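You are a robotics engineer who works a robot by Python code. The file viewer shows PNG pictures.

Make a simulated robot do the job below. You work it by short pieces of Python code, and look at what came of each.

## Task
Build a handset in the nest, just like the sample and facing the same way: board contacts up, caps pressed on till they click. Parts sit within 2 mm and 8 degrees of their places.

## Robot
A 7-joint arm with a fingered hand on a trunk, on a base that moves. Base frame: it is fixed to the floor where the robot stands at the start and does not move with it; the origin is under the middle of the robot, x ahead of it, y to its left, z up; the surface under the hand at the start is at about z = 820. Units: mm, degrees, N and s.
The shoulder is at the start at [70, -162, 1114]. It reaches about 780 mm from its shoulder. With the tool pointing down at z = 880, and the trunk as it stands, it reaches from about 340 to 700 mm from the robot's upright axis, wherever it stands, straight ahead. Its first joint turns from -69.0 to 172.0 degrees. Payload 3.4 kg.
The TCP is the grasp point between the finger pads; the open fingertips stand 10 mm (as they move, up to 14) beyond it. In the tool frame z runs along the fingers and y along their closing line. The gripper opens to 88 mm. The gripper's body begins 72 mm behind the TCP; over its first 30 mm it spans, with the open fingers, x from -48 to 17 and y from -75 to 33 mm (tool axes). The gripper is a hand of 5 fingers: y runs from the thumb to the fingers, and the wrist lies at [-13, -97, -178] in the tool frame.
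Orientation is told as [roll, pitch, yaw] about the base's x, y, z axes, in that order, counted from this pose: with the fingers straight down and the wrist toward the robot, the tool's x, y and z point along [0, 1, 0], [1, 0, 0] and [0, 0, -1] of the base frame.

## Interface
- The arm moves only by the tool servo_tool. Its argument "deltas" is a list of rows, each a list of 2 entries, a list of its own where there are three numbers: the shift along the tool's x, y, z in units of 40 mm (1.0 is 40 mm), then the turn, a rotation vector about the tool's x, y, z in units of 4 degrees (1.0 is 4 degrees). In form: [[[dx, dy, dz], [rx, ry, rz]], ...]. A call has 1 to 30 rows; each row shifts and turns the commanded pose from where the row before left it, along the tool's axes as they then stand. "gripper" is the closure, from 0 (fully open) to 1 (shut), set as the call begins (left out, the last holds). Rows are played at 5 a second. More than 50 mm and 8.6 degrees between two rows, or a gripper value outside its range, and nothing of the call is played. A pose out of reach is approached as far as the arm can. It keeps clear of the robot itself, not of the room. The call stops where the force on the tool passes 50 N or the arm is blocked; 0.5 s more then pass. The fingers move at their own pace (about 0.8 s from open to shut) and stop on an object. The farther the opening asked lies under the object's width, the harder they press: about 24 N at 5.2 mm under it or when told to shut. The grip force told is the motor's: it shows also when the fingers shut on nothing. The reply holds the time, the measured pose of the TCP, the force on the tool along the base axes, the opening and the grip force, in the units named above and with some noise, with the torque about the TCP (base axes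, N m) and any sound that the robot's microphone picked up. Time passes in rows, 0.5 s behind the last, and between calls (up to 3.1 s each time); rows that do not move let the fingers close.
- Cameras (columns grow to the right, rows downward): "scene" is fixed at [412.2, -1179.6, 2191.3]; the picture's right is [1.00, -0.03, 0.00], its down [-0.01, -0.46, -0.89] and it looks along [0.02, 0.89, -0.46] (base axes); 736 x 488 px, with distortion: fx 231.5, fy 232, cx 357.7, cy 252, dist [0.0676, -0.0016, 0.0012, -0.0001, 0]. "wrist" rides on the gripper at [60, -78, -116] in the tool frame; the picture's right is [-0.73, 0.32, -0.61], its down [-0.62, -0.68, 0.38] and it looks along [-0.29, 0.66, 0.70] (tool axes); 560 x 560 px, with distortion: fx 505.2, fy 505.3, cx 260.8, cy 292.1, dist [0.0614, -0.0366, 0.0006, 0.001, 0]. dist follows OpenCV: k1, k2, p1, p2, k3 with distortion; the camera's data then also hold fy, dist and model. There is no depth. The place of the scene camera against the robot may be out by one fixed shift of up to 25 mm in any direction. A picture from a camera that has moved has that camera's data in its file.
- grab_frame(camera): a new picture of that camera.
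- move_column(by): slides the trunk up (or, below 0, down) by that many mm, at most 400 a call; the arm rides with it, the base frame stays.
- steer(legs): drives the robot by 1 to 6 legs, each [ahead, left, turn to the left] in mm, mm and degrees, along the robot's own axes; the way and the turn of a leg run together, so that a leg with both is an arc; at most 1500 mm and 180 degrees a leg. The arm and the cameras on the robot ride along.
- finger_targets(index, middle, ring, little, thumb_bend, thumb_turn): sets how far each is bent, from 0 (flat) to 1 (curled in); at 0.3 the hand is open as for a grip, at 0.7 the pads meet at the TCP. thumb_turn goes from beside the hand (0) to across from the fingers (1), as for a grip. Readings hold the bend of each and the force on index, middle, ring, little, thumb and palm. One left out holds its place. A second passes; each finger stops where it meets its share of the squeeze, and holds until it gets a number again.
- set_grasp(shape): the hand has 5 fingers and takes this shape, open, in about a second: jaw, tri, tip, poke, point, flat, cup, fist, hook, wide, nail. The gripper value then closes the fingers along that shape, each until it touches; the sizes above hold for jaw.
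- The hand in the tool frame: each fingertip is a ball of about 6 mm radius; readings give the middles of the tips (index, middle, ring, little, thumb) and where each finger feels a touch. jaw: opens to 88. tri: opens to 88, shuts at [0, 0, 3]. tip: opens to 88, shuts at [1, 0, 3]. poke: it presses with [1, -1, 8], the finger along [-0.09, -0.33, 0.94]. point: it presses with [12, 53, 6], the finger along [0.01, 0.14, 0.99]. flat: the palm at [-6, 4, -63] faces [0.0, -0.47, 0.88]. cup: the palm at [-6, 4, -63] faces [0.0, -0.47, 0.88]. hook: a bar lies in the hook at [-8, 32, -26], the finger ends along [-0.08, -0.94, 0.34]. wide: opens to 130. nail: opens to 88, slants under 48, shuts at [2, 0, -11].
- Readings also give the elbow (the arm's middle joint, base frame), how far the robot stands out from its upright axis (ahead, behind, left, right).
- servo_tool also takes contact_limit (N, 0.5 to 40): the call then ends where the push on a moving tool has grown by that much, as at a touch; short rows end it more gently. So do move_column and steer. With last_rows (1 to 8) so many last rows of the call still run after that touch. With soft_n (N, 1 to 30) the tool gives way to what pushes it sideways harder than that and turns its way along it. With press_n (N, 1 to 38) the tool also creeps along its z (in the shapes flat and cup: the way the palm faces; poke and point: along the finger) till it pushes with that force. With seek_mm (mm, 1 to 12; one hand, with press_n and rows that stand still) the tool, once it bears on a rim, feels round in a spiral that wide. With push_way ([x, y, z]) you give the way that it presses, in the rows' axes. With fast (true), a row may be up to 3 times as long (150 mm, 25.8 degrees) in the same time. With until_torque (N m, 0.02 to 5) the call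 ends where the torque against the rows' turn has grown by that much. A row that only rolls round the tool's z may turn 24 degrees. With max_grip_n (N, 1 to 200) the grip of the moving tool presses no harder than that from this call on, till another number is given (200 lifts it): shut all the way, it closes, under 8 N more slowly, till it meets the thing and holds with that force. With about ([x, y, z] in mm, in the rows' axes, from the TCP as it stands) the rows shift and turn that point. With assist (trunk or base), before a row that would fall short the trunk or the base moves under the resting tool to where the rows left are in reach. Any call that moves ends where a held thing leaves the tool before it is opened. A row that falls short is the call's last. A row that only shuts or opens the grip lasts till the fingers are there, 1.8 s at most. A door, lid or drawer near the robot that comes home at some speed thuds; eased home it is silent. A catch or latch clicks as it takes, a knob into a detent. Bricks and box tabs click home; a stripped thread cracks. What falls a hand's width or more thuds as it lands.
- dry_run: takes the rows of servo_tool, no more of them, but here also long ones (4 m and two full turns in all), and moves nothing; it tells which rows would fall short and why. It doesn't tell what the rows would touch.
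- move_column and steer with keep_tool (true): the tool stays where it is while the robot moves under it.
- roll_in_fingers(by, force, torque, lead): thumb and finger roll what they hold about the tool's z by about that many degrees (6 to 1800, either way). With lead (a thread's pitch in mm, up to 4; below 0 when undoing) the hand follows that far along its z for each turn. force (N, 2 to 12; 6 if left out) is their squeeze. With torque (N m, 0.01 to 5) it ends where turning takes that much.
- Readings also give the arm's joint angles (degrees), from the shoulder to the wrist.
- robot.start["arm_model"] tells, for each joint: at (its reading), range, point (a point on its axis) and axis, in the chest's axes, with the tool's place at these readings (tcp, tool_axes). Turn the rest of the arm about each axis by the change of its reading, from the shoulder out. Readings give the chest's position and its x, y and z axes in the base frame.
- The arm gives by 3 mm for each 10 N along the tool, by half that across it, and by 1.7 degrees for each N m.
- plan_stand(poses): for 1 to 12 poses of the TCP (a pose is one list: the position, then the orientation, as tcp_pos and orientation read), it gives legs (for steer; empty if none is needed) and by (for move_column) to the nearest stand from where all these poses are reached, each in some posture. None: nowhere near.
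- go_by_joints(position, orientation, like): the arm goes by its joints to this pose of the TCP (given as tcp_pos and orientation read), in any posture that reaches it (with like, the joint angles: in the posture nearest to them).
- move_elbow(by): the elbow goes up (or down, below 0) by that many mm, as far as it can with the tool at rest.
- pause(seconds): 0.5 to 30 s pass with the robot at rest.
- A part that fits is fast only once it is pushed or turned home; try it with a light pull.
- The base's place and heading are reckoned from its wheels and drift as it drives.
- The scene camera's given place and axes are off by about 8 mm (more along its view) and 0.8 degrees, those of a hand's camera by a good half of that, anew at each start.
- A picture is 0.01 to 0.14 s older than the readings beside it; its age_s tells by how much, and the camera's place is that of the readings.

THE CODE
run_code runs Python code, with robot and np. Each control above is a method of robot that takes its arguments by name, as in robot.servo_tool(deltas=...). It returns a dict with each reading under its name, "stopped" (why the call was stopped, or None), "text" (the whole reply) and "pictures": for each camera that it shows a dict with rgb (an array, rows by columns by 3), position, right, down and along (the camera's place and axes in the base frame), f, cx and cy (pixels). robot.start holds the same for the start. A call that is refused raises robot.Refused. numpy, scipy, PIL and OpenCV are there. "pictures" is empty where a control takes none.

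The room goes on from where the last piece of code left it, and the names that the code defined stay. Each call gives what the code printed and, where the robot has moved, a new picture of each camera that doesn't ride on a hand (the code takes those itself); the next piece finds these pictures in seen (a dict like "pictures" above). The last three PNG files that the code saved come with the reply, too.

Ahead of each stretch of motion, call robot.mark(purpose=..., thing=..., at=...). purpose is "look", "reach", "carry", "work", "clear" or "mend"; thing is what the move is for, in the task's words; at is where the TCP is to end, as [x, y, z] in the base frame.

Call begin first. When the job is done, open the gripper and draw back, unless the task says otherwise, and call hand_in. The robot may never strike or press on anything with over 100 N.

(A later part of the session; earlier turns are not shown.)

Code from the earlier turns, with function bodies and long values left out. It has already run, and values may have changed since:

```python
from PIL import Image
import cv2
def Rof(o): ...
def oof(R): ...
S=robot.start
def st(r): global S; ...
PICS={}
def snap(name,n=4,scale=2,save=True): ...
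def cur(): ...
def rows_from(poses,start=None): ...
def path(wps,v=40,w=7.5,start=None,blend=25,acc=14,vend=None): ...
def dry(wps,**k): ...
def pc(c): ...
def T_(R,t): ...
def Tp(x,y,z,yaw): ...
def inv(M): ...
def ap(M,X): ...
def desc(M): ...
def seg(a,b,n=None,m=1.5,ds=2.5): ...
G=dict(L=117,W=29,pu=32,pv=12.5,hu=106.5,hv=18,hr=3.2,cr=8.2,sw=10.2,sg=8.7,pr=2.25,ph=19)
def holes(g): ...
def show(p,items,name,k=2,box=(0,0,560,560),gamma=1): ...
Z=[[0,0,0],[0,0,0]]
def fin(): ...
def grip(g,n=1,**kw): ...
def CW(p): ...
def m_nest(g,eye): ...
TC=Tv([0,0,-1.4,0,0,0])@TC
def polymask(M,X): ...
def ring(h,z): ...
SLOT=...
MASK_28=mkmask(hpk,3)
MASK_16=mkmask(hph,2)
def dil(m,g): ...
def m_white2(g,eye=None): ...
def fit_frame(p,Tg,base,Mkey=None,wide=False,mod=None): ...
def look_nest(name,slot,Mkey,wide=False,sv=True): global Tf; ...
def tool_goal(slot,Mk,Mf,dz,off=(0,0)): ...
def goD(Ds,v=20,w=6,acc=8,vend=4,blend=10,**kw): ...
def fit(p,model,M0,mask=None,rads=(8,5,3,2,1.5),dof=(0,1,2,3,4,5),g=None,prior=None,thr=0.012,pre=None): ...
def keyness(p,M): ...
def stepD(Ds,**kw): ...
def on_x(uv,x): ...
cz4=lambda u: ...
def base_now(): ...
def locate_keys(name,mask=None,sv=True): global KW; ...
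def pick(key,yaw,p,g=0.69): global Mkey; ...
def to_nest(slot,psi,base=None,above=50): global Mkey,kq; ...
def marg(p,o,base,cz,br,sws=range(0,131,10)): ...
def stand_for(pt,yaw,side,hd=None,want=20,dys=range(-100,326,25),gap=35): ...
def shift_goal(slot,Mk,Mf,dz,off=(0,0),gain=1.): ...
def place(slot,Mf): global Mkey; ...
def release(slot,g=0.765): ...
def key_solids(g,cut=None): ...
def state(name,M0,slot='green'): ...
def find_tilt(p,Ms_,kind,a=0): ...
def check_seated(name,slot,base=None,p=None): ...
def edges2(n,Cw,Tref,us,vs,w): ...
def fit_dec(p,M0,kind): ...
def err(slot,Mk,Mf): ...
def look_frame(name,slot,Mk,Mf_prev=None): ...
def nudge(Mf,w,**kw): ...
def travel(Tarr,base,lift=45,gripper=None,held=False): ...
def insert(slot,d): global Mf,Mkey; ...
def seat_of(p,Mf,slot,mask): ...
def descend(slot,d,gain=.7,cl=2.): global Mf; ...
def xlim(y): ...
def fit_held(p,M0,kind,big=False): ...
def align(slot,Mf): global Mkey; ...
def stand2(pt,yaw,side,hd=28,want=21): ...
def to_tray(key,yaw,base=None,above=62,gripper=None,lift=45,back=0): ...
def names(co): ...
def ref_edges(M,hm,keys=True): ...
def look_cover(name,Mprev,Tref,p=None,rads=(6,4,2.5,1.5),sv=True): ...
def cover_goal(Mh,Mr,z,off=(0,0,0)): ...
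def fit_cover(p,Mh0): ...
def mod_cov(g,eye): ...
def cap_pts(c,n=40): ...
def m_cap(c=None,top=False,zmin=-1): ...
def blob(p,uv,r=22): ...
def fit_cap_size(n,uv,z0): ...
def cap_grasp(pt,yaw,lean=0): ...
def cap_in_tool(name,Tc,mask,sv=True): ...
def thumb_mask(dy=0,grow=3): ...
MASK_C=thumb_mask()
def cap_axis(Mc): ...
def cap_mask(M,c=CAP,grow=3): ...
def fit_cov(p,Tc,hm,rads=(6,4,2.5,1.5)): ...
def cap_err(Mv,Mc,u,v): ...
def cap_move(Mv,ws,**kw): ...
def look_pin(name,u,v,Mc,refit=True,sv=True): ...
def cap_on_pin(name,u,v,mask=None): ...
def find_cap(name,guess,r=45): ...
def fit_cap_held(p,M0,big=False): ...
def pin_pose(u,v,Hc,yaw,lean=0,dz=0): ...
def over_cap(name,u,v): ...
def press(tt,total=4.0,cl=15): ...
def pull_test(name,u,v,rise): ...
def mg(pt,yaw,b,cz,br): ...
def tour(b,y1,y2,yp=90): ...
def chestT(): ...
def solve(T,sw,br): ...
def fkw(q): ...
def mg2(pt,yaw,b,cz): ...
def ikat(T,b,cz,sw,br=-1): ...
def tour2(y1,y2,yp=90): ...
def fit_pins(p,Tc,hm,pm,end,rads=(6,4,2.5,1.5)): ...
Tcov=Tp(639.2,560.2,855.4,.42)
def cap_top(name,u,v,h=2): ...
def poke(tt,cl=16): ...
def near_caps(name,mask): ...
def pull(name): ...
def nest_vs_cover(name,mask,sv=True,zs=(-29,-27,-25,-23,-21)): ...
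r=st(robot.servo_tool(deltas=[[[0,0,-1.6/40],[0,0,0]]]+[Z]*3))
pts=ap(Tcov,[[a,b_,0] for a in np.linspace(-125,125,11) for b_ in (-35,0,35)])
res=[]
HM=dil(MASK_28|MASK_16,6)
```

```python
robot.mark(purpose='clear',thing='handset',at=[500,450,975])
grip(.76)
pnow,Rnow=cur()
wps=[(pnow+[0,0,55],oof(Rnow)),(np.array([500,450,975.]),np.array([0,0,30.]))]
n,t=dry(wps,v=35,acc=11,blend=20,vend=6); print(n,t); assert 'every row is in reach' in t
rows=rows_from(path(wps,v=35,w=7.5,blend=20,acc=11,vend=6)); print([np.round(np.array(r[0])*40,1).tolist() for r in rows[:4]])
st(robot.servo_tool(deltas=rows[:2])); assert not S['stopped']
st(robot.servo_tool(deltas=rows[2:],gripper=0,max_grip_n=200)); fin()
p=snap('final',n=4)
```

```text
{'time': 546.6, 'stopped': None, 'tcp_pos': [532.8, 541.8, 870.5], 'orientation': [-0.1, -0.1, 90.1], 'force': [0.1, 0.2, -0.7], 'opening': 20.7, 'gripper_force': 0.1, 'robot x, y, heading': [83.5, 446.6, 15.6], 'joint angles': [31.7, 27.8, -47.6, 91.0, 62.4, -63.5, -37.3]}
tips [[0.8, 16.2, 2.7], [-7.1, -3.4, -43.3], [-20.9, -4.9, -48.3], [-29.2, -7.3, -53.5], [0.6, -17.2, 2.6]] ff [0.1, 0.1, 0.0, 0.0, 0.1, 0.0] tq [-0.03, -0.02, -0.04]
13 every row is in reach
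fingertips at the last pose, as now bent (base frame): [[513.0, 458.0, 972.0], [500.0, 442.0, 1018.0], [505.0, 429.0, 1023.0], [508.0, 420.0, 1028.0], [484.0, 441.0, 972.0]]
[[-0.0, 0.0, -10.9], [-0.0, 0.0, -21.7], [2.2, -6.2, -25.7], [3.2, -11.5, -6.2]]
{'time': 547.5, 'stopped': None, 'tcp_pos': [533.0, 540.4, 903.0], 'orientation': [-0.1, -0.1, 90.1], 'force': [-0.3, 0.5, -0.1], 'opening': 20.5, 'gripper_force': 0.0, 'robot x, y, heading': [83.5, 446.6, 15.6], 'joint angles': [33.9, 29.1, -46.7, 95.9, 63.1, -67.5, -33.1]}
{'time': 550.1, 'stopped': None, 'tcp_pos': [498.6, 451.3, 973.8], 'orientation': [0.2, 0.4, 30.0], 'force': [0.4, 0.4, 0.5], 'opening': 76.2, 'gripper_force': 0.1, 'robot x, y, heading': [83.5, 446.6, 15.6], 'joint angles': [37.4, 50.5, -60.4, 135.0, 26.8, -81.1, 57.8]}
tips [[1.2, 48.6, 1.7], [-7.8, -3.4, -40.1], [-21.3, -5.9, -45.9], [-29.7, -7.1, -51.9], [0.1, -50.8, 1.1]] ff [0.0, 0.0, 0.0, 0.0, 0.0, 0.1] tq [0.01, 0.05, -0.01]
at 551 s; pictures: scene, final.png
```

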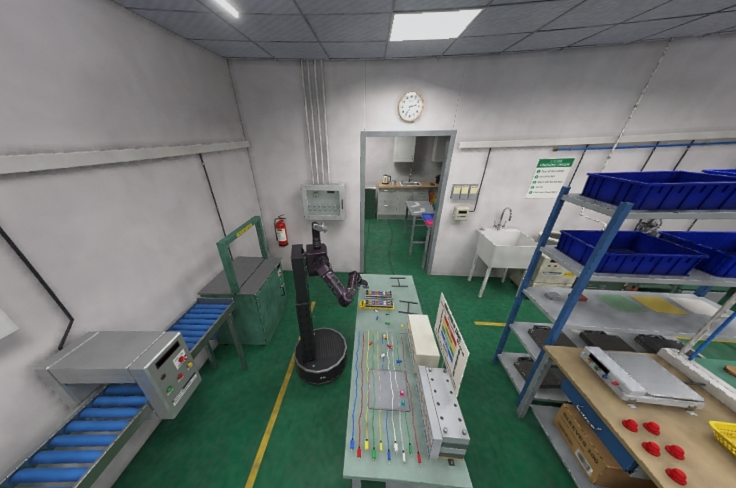

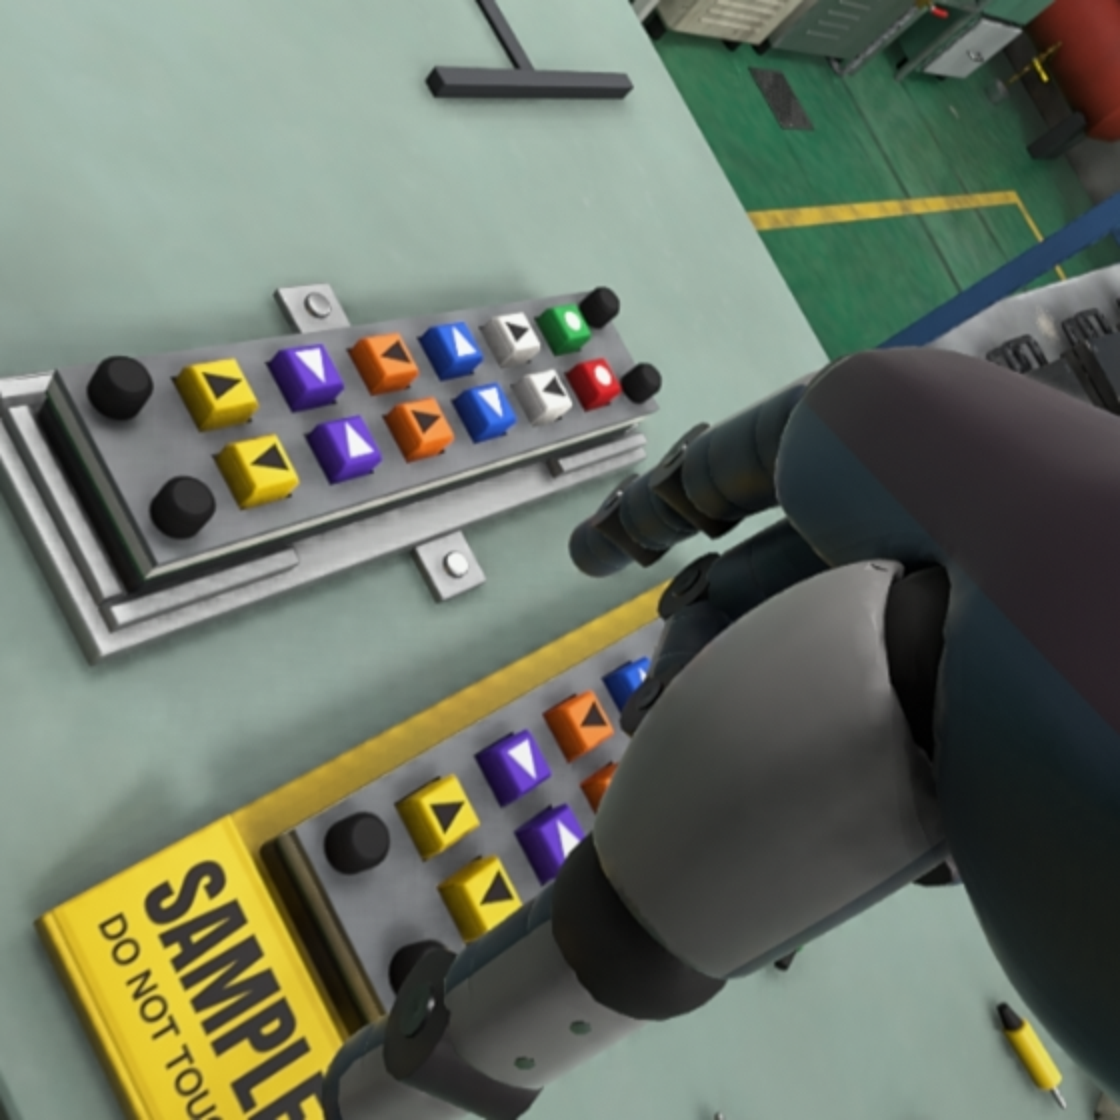

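```python
p=PICS['final']; C=CW(p)
mk=np.zeros((560,560),np.uint8); cv2.fillPoly(mk,[(np.array([[560,540],[690,415],[830,345],[1120,345],[1120,1120],[320,1120],[420,940],[600,780],[660,600],[580,590]])/2).astype(np.int32)],1); mk=dil(mk>0,3)
L,W=G['L'],G['W']
def mcov(g,eye):
    Es=[seg([-L,W,0],[L,W,0],90,1.5),seg([L,-W,0],[L,W,0],20,1.5),seg([-L,-W,-4],[L,-W,-4],90,1.5),seg([-L,-W,-4],[-L,W,-4],30,1.5)]
    return np.vstack(Es)
M0=inv(C)@Tcov; km=mk.copy()
for u_,v_ in holes(G): km|=cap_mask(M0@Tp(u_,v_,0,0),grow=7)
for s in SLOT: u_,v_,a=SLOT[s]; km|=dil(polymask(M0@Tp(u_,v_,0,0),np.vstack([ring(8,0),ring(8,6.7),ring(6.9,9.2)])),4)
# first lock on the four caps, then refine on the cover's edges
def mcaps(g,eye):
    Es=[]
    for u_,v_ in holes(G):
        E=m_cap()(G,eye-[u_,v_,.6]); E[:,:3]+=[u_,v_,.6]; Es.append(E)
    return np.vstack(Es)
Mk,i1=fit(p,mcaps,M0,mk,dof=(0,1,2,5),rads=(8,5,3,2,1.5)); print('by caps',desc(C@Mk),i1['mad'],i1['inl'],i1['n'])
Mv,i2=fit(p,mcov,Mk,km,dof=(0,1,2,5),rads=(1.5,1.2),prior=[1,1,.7,1,1,.5],thr=.006); print('by cover',desc(C@Mv),i2['mad'],i2['inl'],i2['n'])
for u_,v_ in holes(G):
    M,i3=fit(p,m_cap(),Mv@Tp(u_,v_,.6,0),mk,dof=(0,1,2),rads=(3,2,1.5),prior=[.15,.15,3,1,1,1]); print((u_,v_),desc(inv(Mv)@M)[:3],i3['mad'])
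def mn(g,eye):
    E=m_nest(g,eye); return E[~((E[:,1]>30)&(E[:,1]<50)&(E[:,0]>-120))&~(E[:,0]>120)]
Mn,i4=fit(p,mn,Mv@Tp(0,0,-25.6,0),mk,dof=(0,1,2,5),rads=(4,2.5,1.5),prior=[2,2,.3,1,1,1],thr=.01); print('cover in nest',desc(inv(Mn)@Mv),i4['mad'],i4['inl'],i4['n'])
show(p,[(Mv,mcaps),(Mv,i2['E']),(Mn,i4['E'])],'finalfit',k=4,box=(0,120,350,350),gamma=.8)
print([k for k in PICS if 'sam' in k.lower() or k.startswith('s')][:40]); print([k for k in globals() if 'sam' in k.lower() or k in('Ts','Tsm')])
```

```text
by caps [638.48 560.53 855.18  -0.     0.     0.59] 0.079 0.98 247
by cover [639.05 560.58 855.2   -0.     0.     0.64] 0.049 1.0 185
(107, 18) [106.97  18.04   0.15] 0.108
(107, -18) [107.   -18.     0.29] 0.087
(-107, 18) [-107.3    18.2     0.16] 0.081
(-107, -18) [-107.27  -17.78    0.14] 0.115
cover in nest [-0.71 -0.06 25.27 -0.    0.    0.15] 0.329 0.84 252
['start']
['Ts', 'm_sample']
at 551 s; pictures: finalfit.png
```

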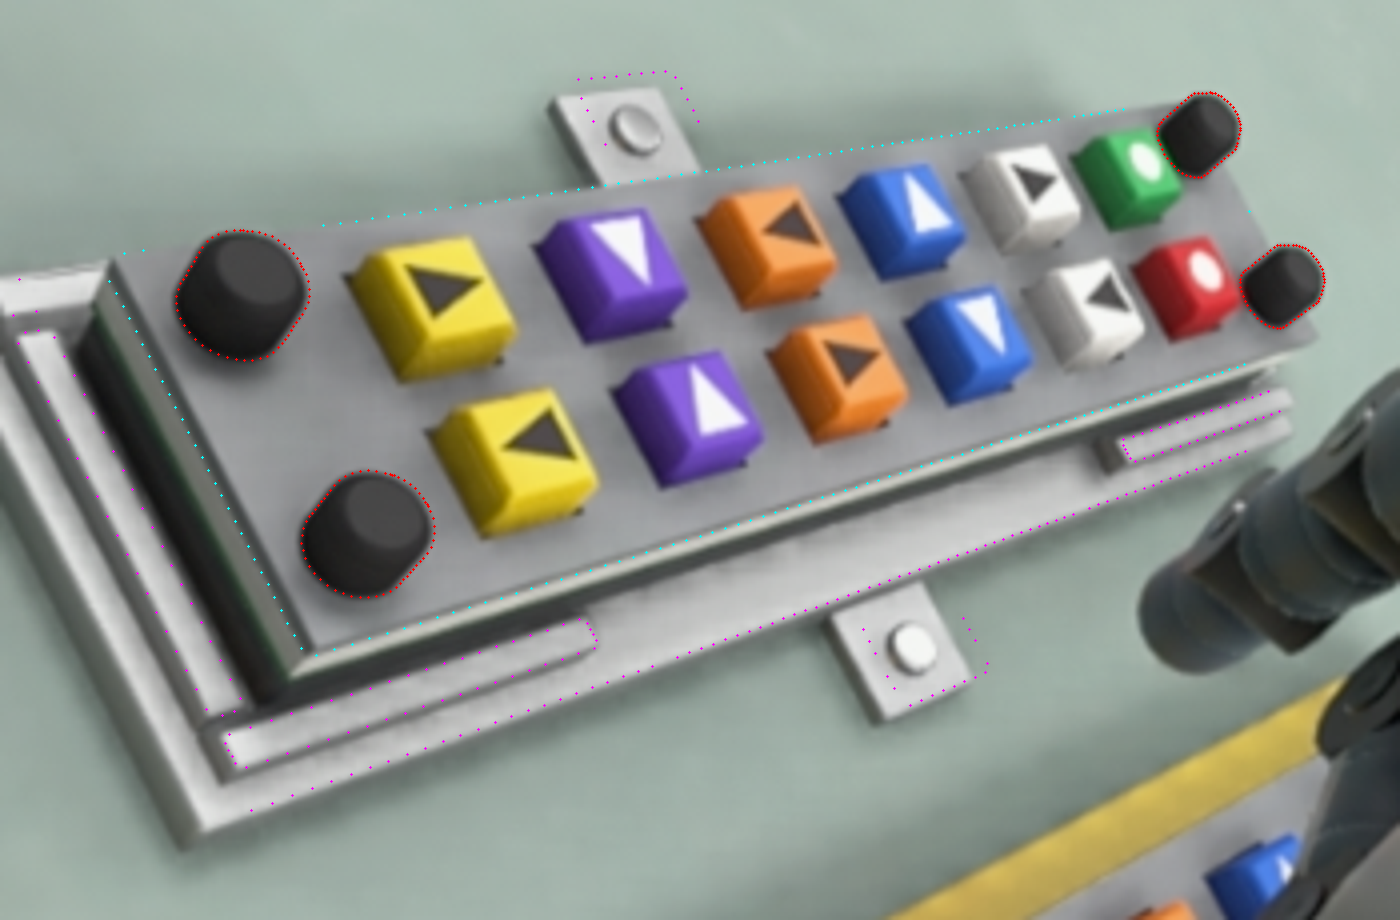

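```python
print(list(PICS)[:60])
Tsm=Tp(640,420,859,0)
pts=ap(Tsm,[[a,b_,5] for a in np.linspace(-100,100,11) for b_ in (-15,15)])
sc=[]
for k,q in PICS.items():
    try:
        c=ap(inv(CW(q)),pts)
        if c[:,2].min()<60: continue
        uv=pc(c); ok=(uv>5).all(1)&(uv<555).all(1); ij=np.clip(uv.round().astype(int),0,559); ok&=~MASK_28[ij[:,1],ij[:,0]]
        sc.append((ok.mean(),-c[:,2].mean(),k))
    except Exception as ex: pass
sc.sort(reverse=True); print(sc[:8])
def flat(q,T,z,s=4,U=150,V=55):
    uu,vv=np.meshgrid(np.arange(-U,U,1/s),np.arange(V,-V,-1/s)); P=np.c_[uu.ravel(),vv.ravel(),np.full(uu.size,z)]
    uv=pc(ap(inv(CW(q))@T,P)).astype(np.float32); return cv2.remap(q['rgb'],uv[:,0].reshape(uu.shape),uv[:,1].reshape(uu.shape),cv2.INTER_CUBIC)
ims=[flat(PICS['final'],Tcov,9.2,V=40)]+[flat(PICS[k],Tsm,9.2) for _,_,k in sc[:2]]
Image.fromarray(np.vstack(ims)).save('cmp.png')
```

```text
['start', 'a1', 'a2', 'a3', 'a4', 'a5', 'a6', 'a7', 'b1', 'b2', 'b3', 'b4', 'b5', 'c0', 'c1', 'c2', 'c3', 'c4', 'c5', 'c6', 'c7', 'c8', 'c9', 'c10', 'c11', 'c12', 'c13', 'd0', 'd1', 'd2', 'd3', 'd4', 'd5', 'd6', 'e0', 'k0', 'k1', 'k2', 'k3', 'k4', 'k5', 'k6', 'k7', 't_green', 'g_green', 'h_green', 'n_green', 'p_green', 'q_green', 'r_green', 'r2', 'r3', 'r4', 't_white2', 'g_white2', 'h_white2', 'n_whiteR', 'p_whiteR', 'r_whiteR', 't_white1']
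[(np.float64(1.0), np.float64(-395.7874813826788), 'a2'), (np.float64(0.5454545454545454), np.float64(-706.3478838574051), 't_purple2'), (np.float64(0.45454545454545453), np.float64(-857.7935099693785), 'e0'), (np.float64(0.22727272727272727), np.float64(-248.37179183885925), 'n_orangeR'), (np.float64(0.22727272727272727), np.float64(-331.9849639146434), 'final'), (np.float64(0.22727272727272727), np.float64(-482.95231512780174), 'a1'), (np.float64(0.18181818181818182), np.float64(-203.22192070204827), 'n_whiteL'), (np.float64(0.18181818181818182), np.float64(-226.7113221227736), 'n_blueR')]
at 551 s; pictures: cmp.png
```

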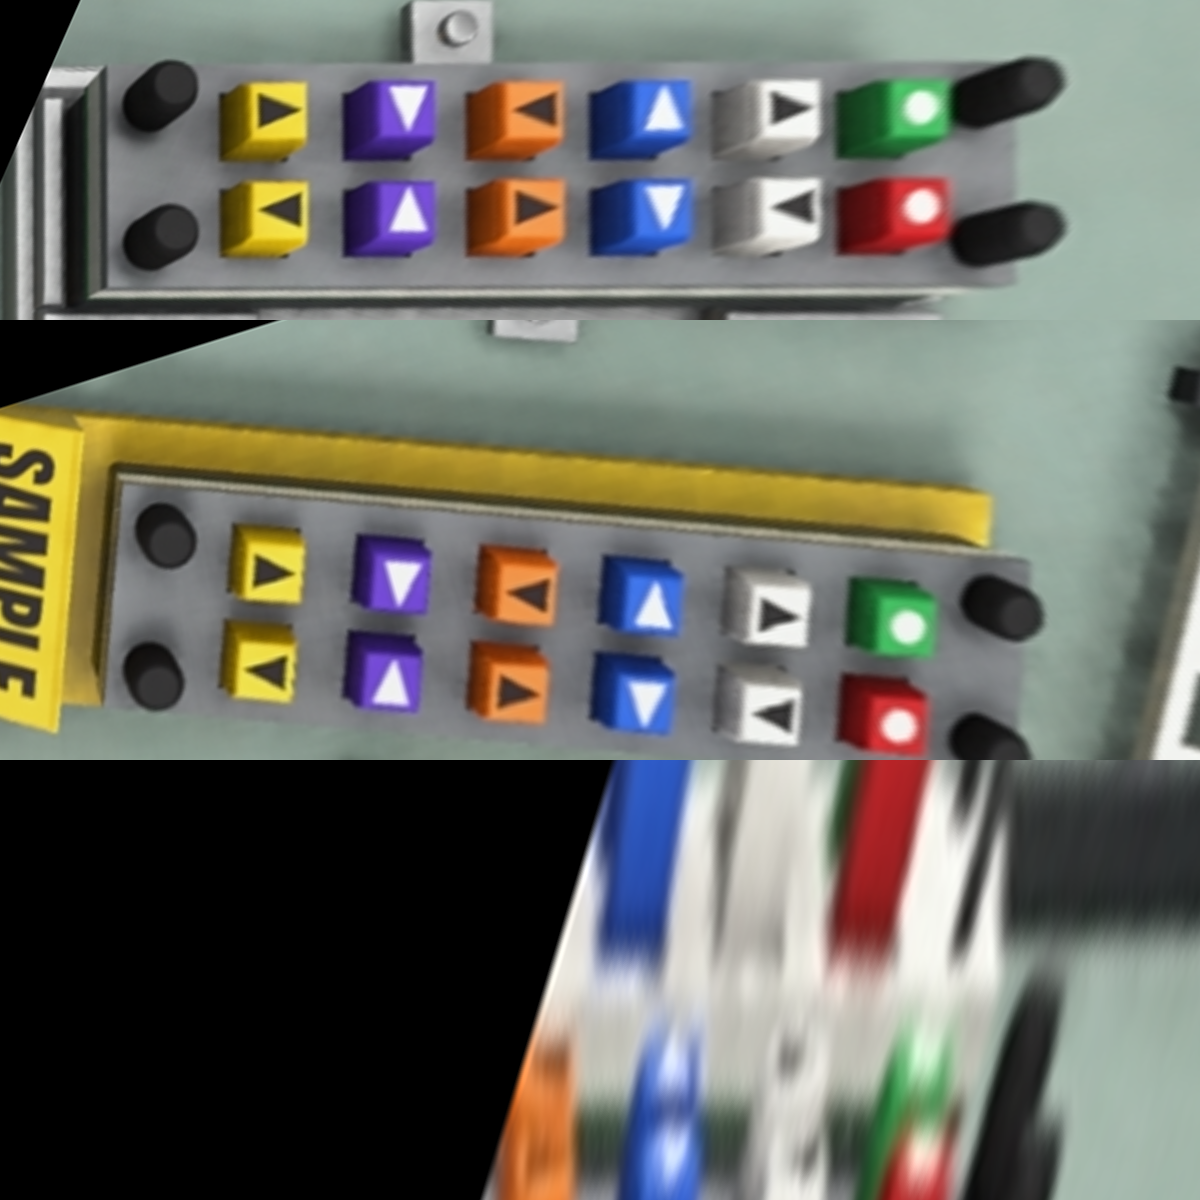

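Request:
hand_in()

```text
Handed in.
```

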